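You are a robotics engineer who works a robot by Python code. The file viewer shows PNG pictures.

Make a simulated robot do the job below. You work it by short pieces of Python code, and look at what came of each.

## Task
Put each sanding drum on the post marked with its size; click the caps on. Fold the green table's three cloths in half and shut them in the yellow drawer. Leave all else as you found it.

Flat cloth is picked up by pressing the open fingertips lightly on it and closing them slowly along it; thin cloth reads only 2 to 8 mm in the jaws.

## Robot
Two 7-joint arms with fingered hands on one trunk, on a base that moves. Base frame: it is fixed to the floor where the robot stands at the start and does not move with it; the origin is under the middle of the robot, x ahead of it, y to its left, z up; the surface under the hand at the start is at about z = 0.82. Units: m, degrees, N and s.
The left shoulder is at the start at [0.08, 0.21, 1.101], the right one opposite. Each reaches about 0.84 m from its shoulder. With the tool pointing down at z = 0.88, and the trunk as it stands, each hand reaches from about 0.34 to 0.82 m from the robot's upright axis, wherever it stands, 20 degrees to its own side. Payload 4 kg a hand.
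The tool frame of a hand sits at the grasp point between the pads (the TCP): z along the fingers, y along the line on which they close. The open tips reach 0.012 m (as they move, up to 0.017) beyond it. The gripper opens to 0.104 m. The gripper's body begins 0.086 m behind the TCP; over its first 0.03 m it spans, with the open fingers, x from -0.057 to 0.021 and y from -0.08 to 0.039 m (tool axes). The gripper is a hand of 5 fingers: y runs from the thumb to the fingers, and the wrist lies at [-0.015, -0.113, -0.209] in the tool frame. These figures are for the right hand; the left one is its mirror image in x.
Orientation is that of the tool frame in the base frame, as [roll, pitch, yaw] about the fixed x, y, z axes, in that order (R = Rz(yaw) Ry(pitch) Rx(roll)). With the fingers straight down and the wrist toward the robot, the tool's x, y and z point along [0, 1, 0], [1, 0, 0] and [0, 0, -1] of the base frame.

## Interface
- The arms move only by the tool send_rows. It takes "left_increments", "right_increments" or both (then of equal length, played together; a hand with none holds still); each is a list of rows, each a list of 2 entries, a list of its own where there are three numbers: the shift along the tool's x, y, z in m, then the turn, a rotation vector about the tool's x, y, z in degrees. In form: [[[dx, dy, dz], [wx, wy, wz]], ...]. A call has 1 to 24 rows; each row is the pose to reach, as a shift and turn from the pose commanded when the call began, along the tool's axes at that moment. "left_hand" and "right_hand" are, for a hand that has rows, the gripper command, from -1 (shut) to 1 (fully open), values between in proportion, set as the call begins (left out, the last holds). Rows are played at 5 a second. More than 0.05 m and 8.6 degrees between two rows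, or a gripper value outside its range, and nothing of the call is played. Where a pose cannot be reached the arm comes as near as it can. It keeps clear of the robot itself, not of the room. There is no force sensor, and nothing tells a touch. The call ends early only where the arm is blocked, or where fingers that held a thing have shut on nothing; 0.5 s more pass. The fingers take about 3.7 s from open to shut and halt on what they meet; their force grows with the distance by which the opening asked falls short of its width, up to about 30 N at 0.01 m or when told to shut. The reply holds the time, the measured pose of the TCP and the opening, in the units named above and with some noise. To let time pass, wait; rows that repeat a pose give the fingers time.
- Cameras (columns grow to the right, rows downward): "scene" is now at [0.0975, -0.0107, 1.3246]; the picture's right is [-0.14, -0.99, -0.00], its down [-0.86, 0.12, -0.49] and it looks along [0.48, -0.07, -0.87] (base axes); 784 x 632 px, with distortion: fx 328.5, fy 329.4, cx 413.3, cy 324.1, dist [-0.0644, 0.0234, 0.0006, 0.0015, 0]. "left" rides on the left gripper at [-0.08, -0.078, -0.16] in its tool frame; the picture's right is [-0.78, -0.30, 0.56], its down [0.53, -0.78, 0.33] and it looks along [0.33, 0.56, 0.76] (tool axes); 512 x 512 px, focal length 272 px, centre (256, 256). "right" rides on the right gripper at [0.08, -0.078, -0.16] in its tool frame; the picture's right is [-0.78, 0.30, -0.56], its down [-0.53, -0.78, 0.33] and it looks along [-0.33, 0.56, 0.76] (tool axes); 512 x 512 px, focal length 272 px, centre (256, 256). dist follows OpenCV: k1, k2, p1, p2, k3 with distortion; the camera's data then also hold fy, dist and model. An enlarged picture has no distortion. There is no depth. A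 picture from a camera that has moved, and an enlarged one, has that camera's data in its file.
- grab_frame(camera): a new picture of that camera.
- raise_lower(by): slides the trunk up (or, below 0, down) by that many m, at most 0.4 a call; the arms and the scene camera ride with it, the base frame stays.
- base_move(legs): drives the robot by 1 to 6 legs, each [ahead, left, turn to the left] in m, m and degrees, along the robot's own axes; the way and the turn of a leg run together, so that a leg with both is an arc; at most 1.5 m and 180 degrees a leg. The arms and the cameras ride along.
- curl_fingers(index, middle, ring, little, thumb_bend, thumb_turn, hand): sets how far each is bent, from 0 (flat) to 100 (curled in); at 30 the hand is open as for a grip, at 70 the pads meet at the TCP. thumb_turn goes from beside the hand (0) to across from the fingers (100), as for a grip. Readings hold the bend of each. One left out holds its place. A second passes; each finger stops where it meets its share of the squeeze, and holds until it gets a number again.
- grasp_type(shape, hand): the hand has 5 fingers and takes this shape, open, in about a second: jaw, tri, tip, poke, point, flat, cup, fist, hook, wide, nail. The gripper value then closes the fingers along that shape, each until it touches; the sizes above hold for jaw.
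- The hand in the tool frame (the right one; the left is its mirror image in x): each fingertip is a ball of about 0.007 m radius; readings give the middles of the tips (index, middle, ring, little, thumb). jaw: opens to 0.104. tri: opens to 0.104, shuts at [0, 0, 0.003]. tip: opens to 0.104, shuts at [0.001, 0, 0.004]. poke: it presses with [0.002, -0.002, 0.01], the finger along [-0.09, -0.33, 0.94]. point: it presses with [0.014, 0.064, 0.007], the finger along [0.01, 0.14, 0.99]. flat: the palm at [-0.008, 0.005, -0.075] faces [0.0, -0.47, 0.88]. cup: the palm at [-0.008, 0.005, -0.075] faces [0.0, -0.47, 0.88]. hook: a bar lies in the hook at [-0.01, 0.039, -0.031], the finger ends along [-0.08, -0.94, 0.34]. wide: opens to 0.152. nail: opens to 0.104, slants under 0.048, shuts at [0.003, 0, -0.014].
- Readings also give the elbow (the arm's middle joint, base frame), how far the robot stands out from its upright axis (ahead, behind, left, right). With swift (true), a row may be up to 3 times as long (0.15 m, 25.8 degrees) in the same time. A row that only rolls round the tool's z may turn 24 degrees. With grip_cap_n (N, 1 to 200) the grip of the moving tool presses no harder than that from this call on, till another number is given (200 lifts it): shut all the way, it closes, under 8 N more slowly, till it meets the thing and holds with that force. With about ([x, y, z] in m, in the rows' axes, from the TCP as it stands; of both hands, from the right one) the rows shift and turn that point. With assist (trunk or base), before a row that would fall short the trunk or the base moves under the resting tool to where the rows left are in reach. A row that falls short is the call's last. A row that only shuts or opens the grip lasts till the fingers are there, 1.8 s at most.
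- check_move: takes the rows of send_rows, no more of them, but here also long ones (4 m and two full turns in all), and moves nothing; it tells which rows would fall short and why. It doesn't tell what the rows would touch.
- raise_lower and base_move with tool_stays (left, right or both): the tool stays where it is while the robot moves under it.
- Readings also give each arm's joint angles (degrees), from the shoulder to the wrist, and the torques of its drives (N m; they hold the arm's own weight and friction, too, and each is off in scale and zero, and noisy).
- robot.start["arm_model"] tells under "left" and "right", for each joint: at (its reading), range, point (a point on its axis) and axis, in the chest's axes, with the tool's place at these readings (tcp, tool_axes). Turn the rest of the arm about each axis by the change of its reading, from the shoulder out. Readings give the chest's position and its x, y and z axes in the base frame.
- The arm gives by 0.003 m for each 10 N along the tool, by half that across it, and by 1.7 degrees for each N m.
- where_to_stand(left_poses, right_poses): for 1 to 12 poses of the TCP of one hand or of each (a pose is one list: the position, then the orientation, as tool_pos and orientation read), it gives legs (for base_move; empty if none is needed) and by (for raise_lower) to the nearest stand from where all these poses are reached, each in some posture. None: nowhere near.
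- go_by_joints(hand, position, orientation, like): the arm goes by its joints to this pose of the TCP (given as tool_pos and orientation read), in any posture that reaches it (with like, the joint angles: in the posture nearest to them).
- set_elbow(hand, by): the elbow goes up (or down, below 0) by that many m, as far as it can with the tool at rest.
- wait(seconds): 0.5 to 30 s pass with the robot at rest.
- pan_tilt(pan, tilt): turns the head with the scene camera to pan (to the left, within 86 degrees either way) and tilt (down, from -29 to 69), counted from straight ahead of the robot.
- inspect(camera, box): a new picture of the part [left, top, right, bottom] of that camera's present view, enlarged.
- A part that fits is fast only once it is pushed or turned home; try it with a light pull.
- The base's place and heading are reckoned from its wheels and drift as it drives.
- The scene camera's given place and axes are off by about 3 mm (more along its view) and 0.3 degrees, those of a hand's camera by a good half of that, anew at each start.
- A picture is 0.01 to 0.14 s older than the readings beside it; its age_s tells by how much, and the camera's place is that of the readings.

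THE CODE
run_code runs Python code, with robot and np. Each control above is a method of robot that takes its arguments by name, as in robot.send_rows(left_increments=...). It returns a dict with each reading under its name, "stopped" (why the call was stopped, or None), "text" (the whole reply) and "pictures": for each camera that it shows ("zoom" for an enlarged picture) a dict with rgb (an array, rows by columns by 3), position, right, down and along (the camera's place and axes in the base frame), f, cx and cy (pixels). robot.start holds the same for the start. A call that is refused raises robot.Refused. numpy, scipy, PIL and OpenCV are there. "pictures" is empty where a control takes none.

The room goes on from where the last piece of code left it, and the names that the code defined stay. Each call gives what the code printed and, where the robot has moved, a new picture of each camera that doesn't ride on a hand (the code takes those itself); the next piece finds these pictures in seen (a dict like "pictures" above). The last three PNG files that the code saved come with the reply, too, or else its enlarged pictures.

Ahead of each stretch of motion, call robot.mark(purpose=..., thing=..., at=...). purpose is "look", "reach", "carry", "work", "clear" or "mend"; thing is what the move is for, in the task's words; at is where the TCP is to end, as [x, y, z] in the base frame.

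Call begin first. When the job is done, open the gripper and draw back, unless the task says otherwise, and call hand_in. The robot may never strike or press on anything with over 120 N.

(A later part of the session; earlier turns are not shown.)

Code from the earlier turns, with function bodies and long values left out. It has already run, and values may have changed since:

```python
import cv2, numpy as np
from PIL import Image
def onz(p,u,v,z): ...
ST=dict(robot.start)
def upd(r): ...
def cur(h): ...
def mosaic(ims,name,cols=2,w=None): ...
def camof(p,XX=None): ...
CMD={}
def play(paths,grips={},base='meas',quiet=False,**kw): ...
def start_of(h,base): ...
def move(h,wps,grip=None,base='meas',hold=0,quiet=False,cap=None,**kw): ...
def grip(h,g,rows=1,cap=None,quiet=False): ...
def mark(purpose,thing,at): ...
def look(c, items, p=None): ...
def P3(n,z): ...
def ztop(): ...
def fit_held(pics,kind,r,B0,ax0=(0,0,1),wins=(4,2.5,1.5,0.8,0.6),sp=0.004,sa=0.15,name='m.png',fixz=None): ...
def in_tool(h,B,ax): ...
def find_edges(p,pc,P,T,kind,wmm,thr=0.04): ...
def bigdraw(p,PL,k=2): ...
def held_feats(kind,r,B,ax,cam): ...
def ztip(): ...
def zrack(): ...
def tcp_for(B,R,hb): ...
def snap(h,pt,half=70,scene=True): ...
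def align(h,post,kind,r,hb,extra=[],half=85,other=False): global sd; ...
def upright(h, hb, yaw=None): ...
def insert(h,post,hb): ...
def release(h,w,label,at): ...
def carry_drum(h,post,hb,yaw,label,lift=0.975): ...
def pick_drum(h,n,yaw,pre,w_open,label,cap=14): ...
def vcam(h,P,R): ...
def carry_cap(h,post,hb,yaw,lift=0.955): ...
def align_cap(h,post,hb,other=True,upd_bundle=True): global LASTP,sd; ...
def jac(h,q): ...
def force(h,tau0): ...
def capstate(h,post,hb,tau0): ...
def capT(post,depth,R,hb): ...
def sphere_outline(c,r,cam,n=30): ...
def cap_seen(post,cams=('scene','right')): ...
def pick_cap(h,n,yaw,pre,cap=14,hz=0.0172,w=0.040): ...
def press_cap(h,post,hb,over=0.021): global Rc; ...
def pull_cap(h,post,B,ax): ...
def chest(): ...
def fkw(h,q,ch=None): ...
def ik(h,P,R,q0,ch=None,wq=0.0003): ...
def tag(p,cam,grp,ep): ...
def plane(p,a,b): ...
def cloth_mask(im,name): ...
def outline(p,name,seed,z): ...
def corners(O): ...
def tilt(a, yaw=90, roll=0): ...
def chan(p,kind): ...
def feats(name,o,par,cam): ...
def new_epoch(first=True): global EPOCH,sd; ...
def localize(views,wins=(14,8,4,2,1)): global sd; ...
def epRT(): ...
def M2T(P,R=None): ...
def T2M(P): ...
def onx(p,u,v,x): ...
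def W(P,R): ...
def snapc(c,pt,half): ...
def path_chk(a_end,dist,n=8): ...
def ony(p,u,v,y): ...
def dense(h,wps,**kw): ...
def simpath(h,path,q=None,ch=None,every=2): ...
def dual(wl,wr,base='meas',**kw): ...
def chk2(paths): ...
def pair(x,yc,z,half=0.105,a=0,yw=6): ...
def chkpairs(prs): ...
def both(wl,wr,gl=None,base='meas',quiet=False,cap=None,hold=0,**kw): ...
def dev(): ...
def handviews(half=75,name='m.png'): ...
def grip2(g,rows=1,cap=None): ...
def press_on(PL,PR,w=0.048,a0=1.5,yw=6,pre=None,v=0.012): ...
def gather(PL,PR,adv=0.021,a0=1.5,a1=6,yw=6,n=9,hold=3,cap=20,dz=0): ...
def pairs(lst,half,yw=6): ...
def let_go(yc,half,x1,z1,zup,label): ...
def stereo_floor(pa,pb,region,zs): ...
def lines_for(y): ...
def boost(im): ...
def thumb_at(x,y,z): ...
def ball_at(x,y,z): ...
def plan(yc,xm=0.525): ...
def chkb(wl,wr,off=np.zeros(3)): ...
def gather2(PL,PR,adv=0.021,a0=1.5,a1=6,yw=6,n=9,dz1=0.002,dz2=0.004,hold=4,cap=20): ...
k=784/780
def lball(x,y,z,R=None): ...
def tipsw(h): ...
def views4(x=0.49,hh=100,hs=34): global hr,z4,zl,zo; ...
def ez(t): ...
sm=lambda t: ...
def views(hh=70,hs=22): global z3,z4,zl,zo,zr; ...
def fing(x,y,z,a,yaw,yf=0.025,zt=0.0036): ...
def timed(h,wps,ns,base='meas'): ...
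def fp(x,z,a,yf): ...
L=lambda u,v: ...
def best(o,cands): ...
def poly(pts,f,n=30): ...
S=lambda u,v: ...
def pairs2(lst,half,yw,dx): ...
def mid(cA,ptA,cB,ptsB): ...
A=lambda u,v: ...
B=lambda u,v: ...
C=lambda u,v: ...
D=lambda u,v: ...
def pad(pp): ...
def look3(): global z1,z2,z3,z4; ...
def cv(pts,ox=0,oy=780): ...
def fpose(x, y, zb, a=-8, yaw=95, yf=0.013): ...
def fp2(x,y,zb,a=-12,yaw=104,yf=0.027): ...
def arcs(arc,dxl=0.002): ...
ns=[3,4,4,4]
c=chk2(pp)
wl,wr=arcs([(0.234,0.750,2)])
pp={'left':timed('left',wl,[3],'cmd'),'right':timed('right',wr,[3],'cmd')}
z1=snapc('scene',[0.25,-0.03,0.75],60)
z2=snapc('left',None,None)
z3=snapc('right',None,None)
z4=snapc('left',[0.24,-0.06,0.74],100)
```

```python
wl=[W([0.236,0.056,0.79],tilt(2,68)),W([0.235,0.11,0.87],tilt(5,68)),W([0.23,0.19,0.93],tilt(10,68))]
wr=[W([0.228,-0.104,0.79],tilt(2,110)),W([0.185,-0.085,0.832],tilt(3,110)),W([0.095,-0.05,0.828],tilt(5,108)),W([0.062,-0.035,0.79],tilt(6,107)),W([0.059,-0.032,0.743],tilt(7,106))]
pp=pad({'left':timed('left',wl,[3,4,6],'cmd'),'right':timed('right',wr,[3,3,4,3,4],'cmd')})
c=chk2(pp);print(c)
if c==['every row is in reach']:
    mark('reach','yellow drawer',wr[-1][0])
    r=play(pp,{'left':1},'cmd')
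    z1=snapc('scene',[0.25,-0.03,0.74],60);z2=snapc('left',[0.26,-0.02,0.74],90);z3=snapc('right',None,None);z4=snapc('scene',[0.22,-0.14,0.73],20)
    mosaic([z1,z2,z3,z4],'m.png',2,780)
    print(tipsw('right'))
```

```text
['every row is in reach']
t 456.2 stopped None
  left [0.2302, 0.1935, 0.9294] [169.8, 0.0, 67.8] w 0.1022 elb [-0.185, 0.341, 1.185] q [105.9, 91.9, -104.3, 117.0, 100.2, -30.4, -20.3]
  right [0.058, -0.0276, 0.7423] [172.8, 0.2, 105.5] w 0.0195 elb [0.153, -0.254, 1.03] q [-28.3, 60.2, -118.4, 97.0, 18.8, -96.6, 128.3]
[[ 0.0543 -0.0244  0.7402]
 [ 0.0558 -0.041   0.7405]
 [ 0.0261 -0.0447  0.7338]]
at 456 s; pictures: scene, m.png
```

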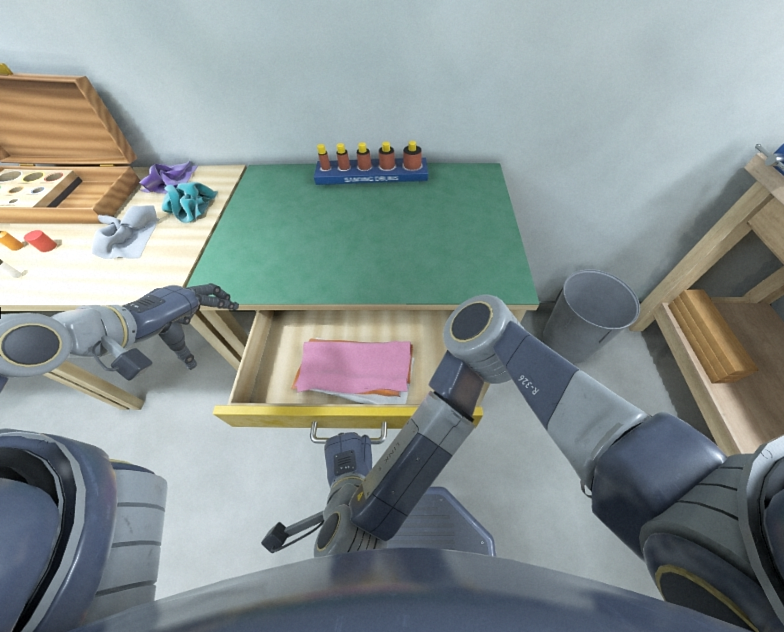

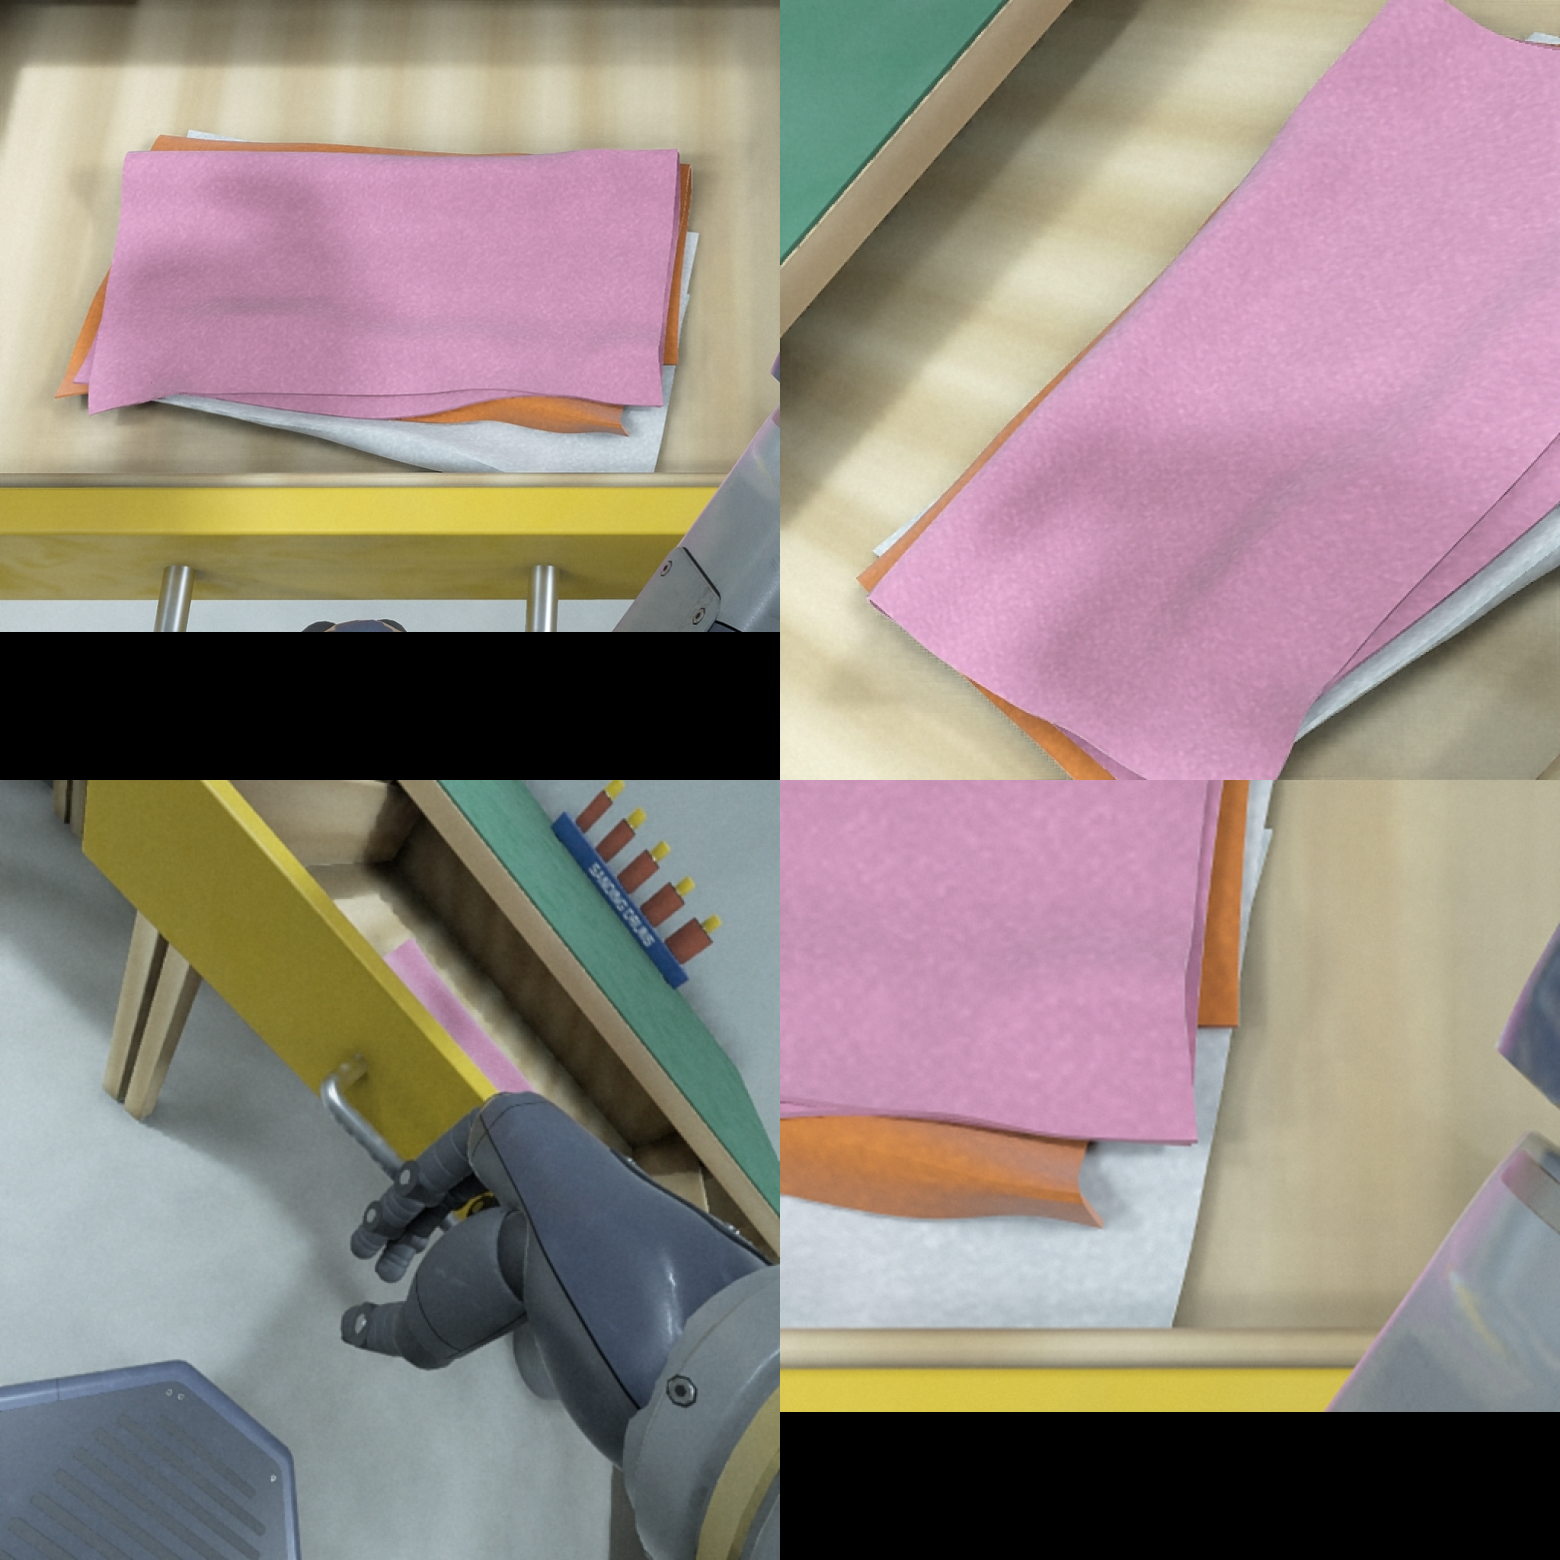

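```python
wr=[W([0.078,-0.032,0.743],tilt(9,106)),W([0.19,-0.032,0.743],tilt(22,104)),W([0.305,-0.032,0.744],tilt(35,100))]
pp={'right':timed('right',wr,[3,7,8],'cmd')}
c=chk2(pp);print(c)
if c==['every row is in reach']:
    mark('work','yellow drawer',wr[-1][0])
    r=play(pp,{},'cmd')
    z1=snapc('scene',[0.35,-0.03,0.78],110);z2=snapc('left',None,None);z3=snapc('right',None,None);z4=snapc('scene',[0.36,0.18,0.79],30)
    mosaic([z1,z2,z3,z4],'m.png',2,780)
    print(T2M(cur('right')[0]),T2M(CMD['right'][0]),tipsw('right'))
```

```text
['every row is in reach']
t 460.1 stopped None
  right [0.303, -0.0285, 0.7457] [144.7, 0.0, 99.9] w 0.0195 elb [0.176, -0.295, 1.046] q [-18.0, 63.3, -128.2, 71.7, -2.3, -83.0, 131.8]
[ 0.3035 -0.0309  0.7457] [ 0.305 -0.032  0.744] [[ 0.3013 -0.0234  0.7428]
 [ 0.2953 -0.0427  0.7418]
 [ 0.2779 -0.0396  0.7217]]
at 460 s; pictures: scene, m.png
```

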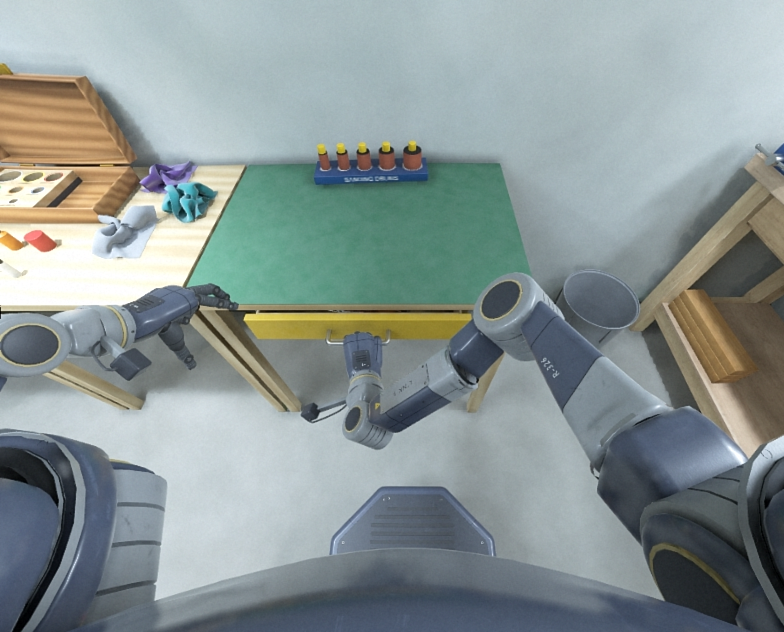

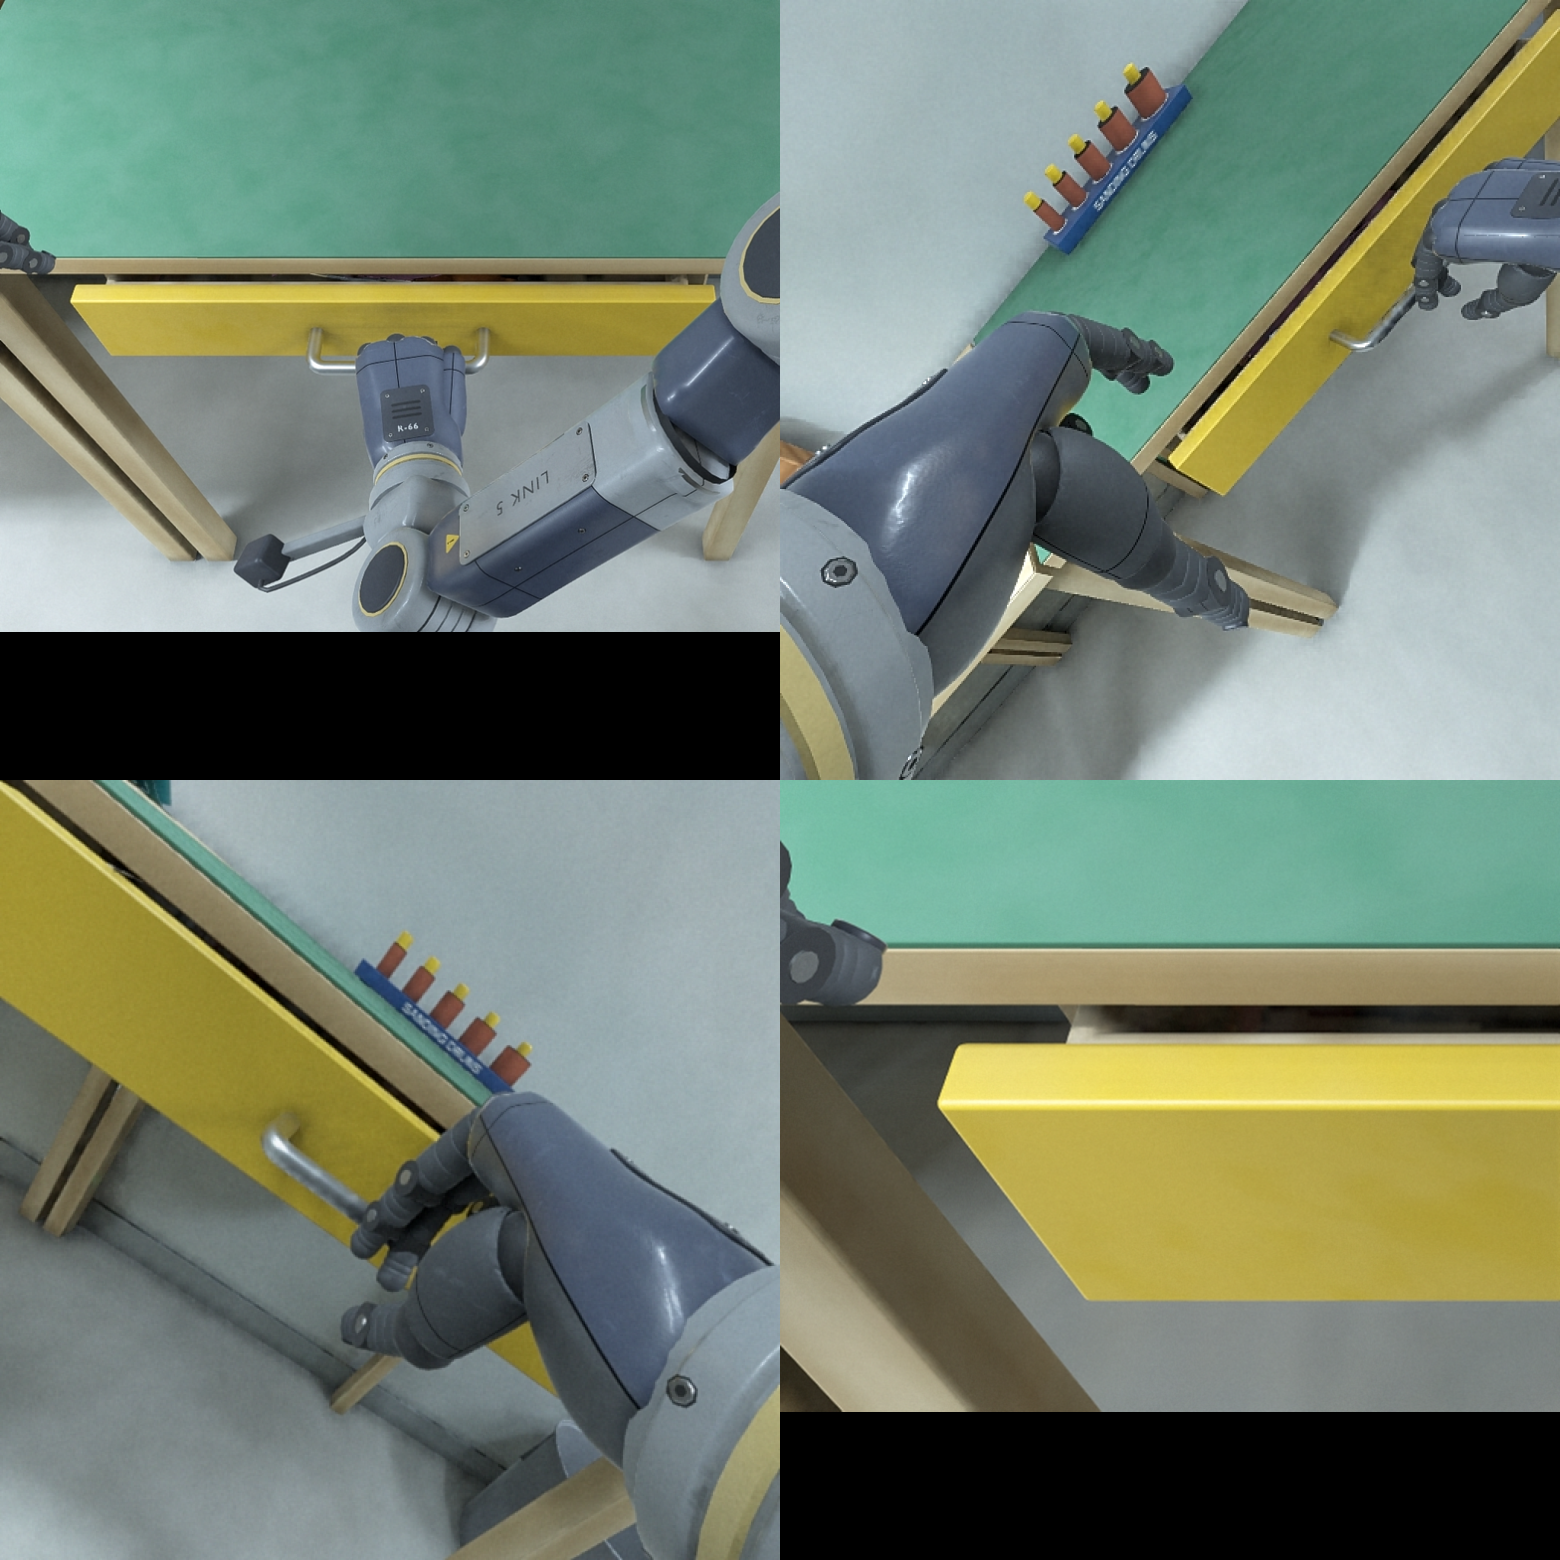

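```python
c4=camof(z4)
print('front top edge',onz(c4,(938-780)*k,(1103-780)*k,0.794),onz(c4,(1400-780)*k,(1106-780)*k,0.794),'bottom',onz(c4,(1090-780)*k,(1300-780)*k,0.711))
print(ST['right_bend'],ST['right_fingertips'])
z1=snapc('scene',[0.37,-0.03,0.795],45);z2=snapc('left',[0.37,0.0,0.795],70)
Image.fromarray(np.clip((cv2.resize(z1['rgb'],(1170,949))/255.)**0.55*255,0,255).astype(np.uint8)[330:620]).save('a.png')
Image.fromarray(np.clip((cv2.resize(z2['rgb'],(780,780))/255.)**0.55*255,0,255).astype(np.uint8)).save('b.png')
```

```text
front top edge [0.349  0.2285 0.794 ] [0.3485 0.1264 0.794 ] bottom [0.3483 0.2276 0.711 ]
[72.0, 75.0, 96.0, 98.0, 53.0, 100.0] [[0.0078, -0.0024, 0.0018], [-0.0101, -0.0106, -0.0027], [-0.0253, -0.0066, -0.0567], [-0.0363, -0.0082, -0.0637], [-0.004, -0.0357, 0.0041]]
at 460 s; pictures: a.png, b.png
```

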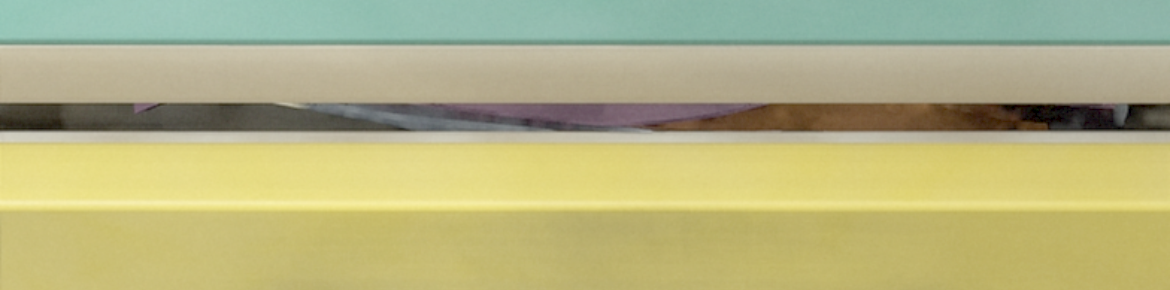

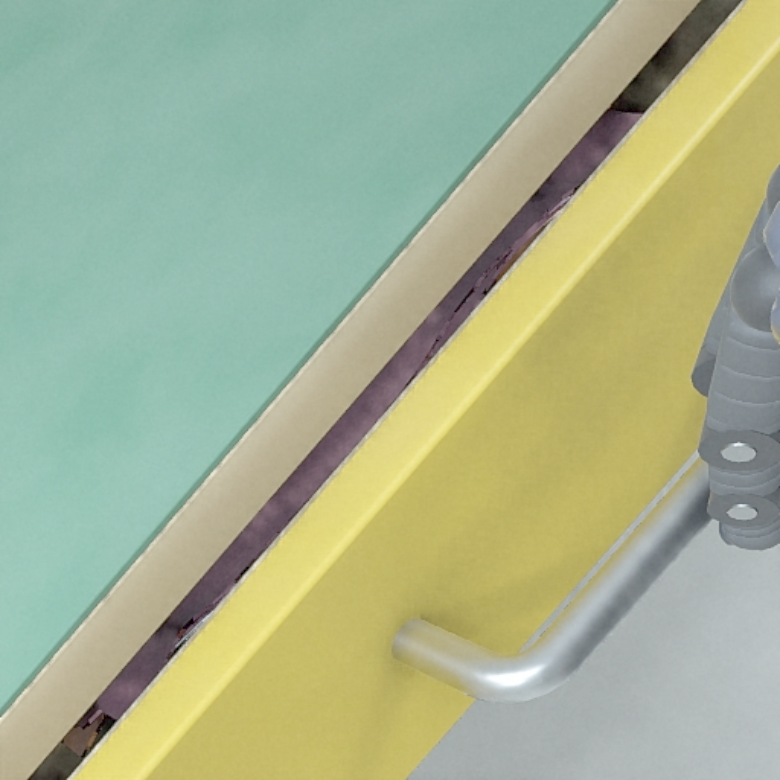

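```python
wr=[W([0.341,-0.032,0.744],tilt(37,100))]
pp={'right':timed('right',wr,[5],'cmd')}
mark('work','yellow drawer',wr[-1][0])
r=play(pp,{},'cmd')
z1=snapc('scene',[0.35,-0.03,0.78],110);z4=snapc('scene',[0.36,0.18,0.79],30)
mosaic([z1,z4],'m.png',2,780)
print(T2M(cur('right')[0]),T2M(CMD['right'][0]),ST['right_fingertips'])
```

```text
t 461.7 stopped None
  right [0.3367, -0.028, 0.7459] [142.8, 0.1, 99.9] w 0.0187 elb [0.175, -0.305, 1.039] q [-16.2, 61.8, -126.0, 66.1, -6.8, -78.1, 130.3]
[ 0.3372 -0.0302  0.7459] [ 0.341 -0.032  0.744] [[0.0078, -0.0024, 0.0018], [-0.0105, -0.0117, -0.0027], [-0.0253, -0.0066, -0.0567], [-0.0363, -0.0082, -0.0637], [-0.004, -0.0357, 0.0041]]
at 462 s; pictures: scene, m.png
```

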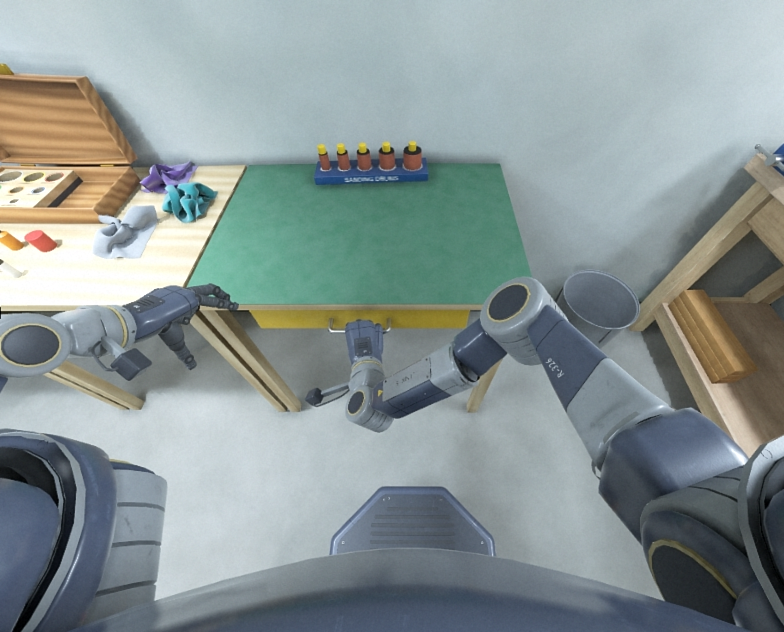

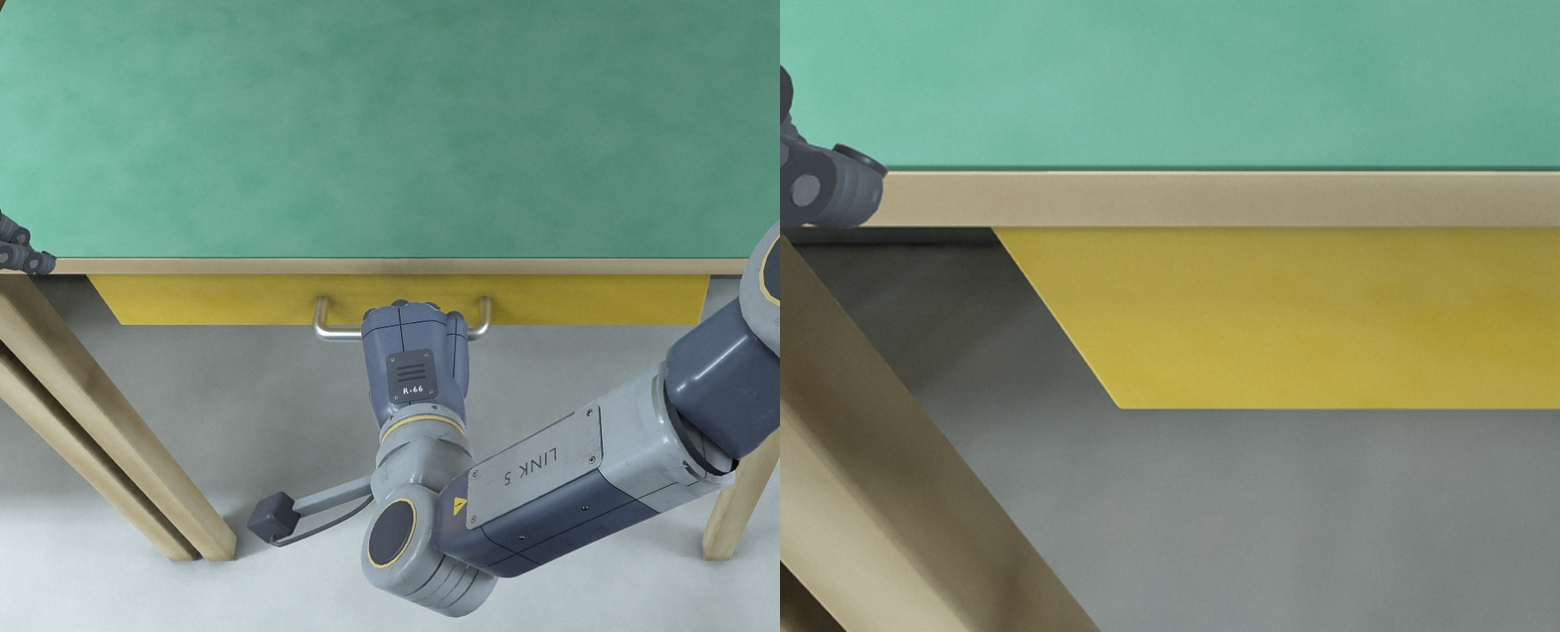

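```python
c4=camof(z4);xf=onz(c4,(1120-780)*k,408*k,0.711);print('front',xf)
if abs(xf[0]-0.381)<0.004:
    wr=[W([0.30,-0.036,0.748],tilt(36,100)),W([0.245,-0.10,0.80],tilt(25,104)),W([0.22,-0.25,0.92],tilt(10,110))]
    p=timed('right',wr,[3,5,8],'cmd');c=chk2({'right':p});print(c)
    if c==['every row is in reach']:
        mark('clear','yellow drawer',wr[-1][0])
        play({'right':p[:3]},{},'cmd',quiet=True);r=play({'right':p[3:]},{'right':1},'cmd')
        z1=snapc('scene',[0.35,-0.03,0.78],110);z4=snapc('scene',[0.36,0.18,0.79],30);z2=snapc('scene',[0.875,-0.02,0.87],55);z3=snapc('left',[0.875,-0.02,0.87],55)
        mosaic([z1,z4,z2,z3],'m.png',2,780)
```

```text
front [0.3803 0.2282 0.711 ]
['every row is in reach']
t 467.4 stopped None
  right [0.217, -0.2468, 0.9193] [169.7, -0.2, 109.3] w 0.098 elb [-0.098, -0.372, 0.871] q [19.7, 2.0, -37.2, 135.8, 2.6, -90.1, -0.4]
at 471 s; pictures: scene, m.png
```

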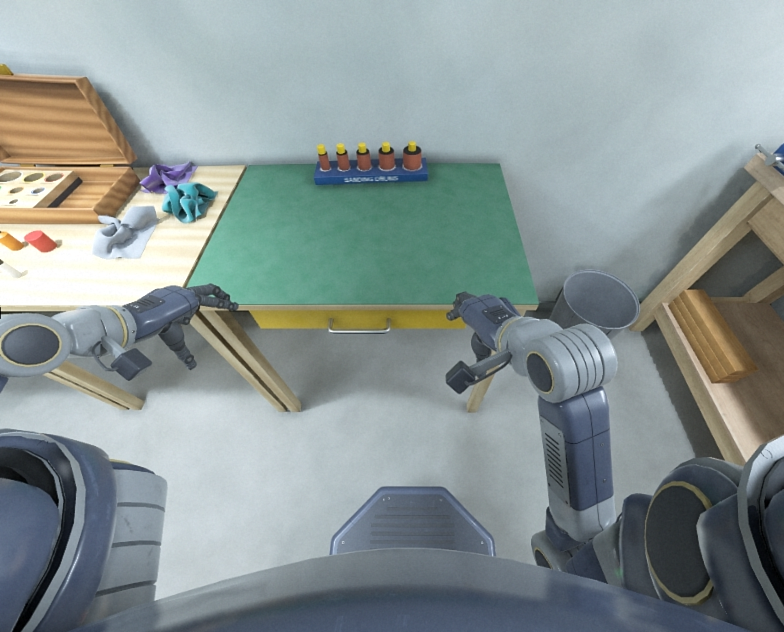

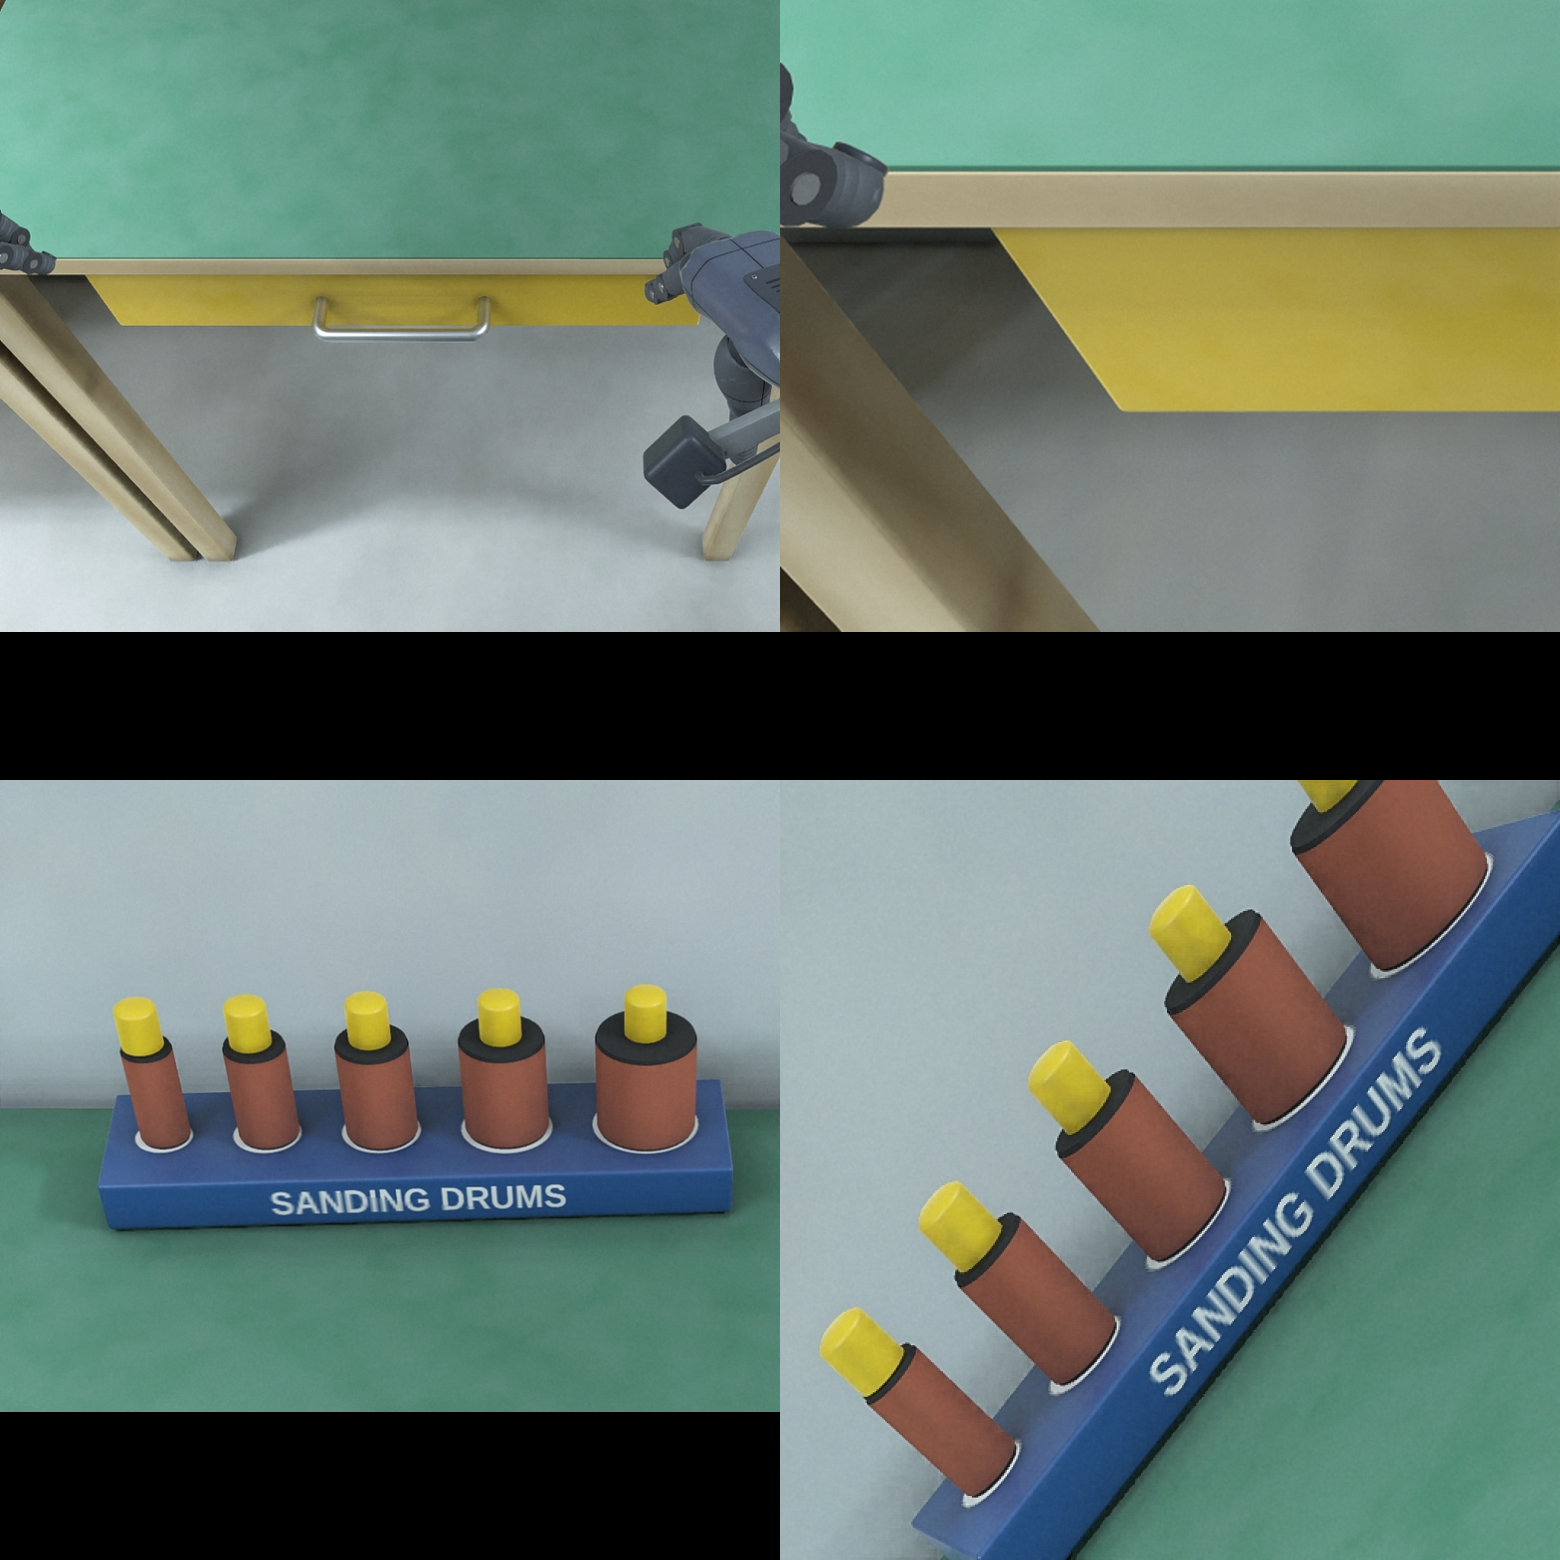

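Request:
hand_in()

```text
Handed in.
```

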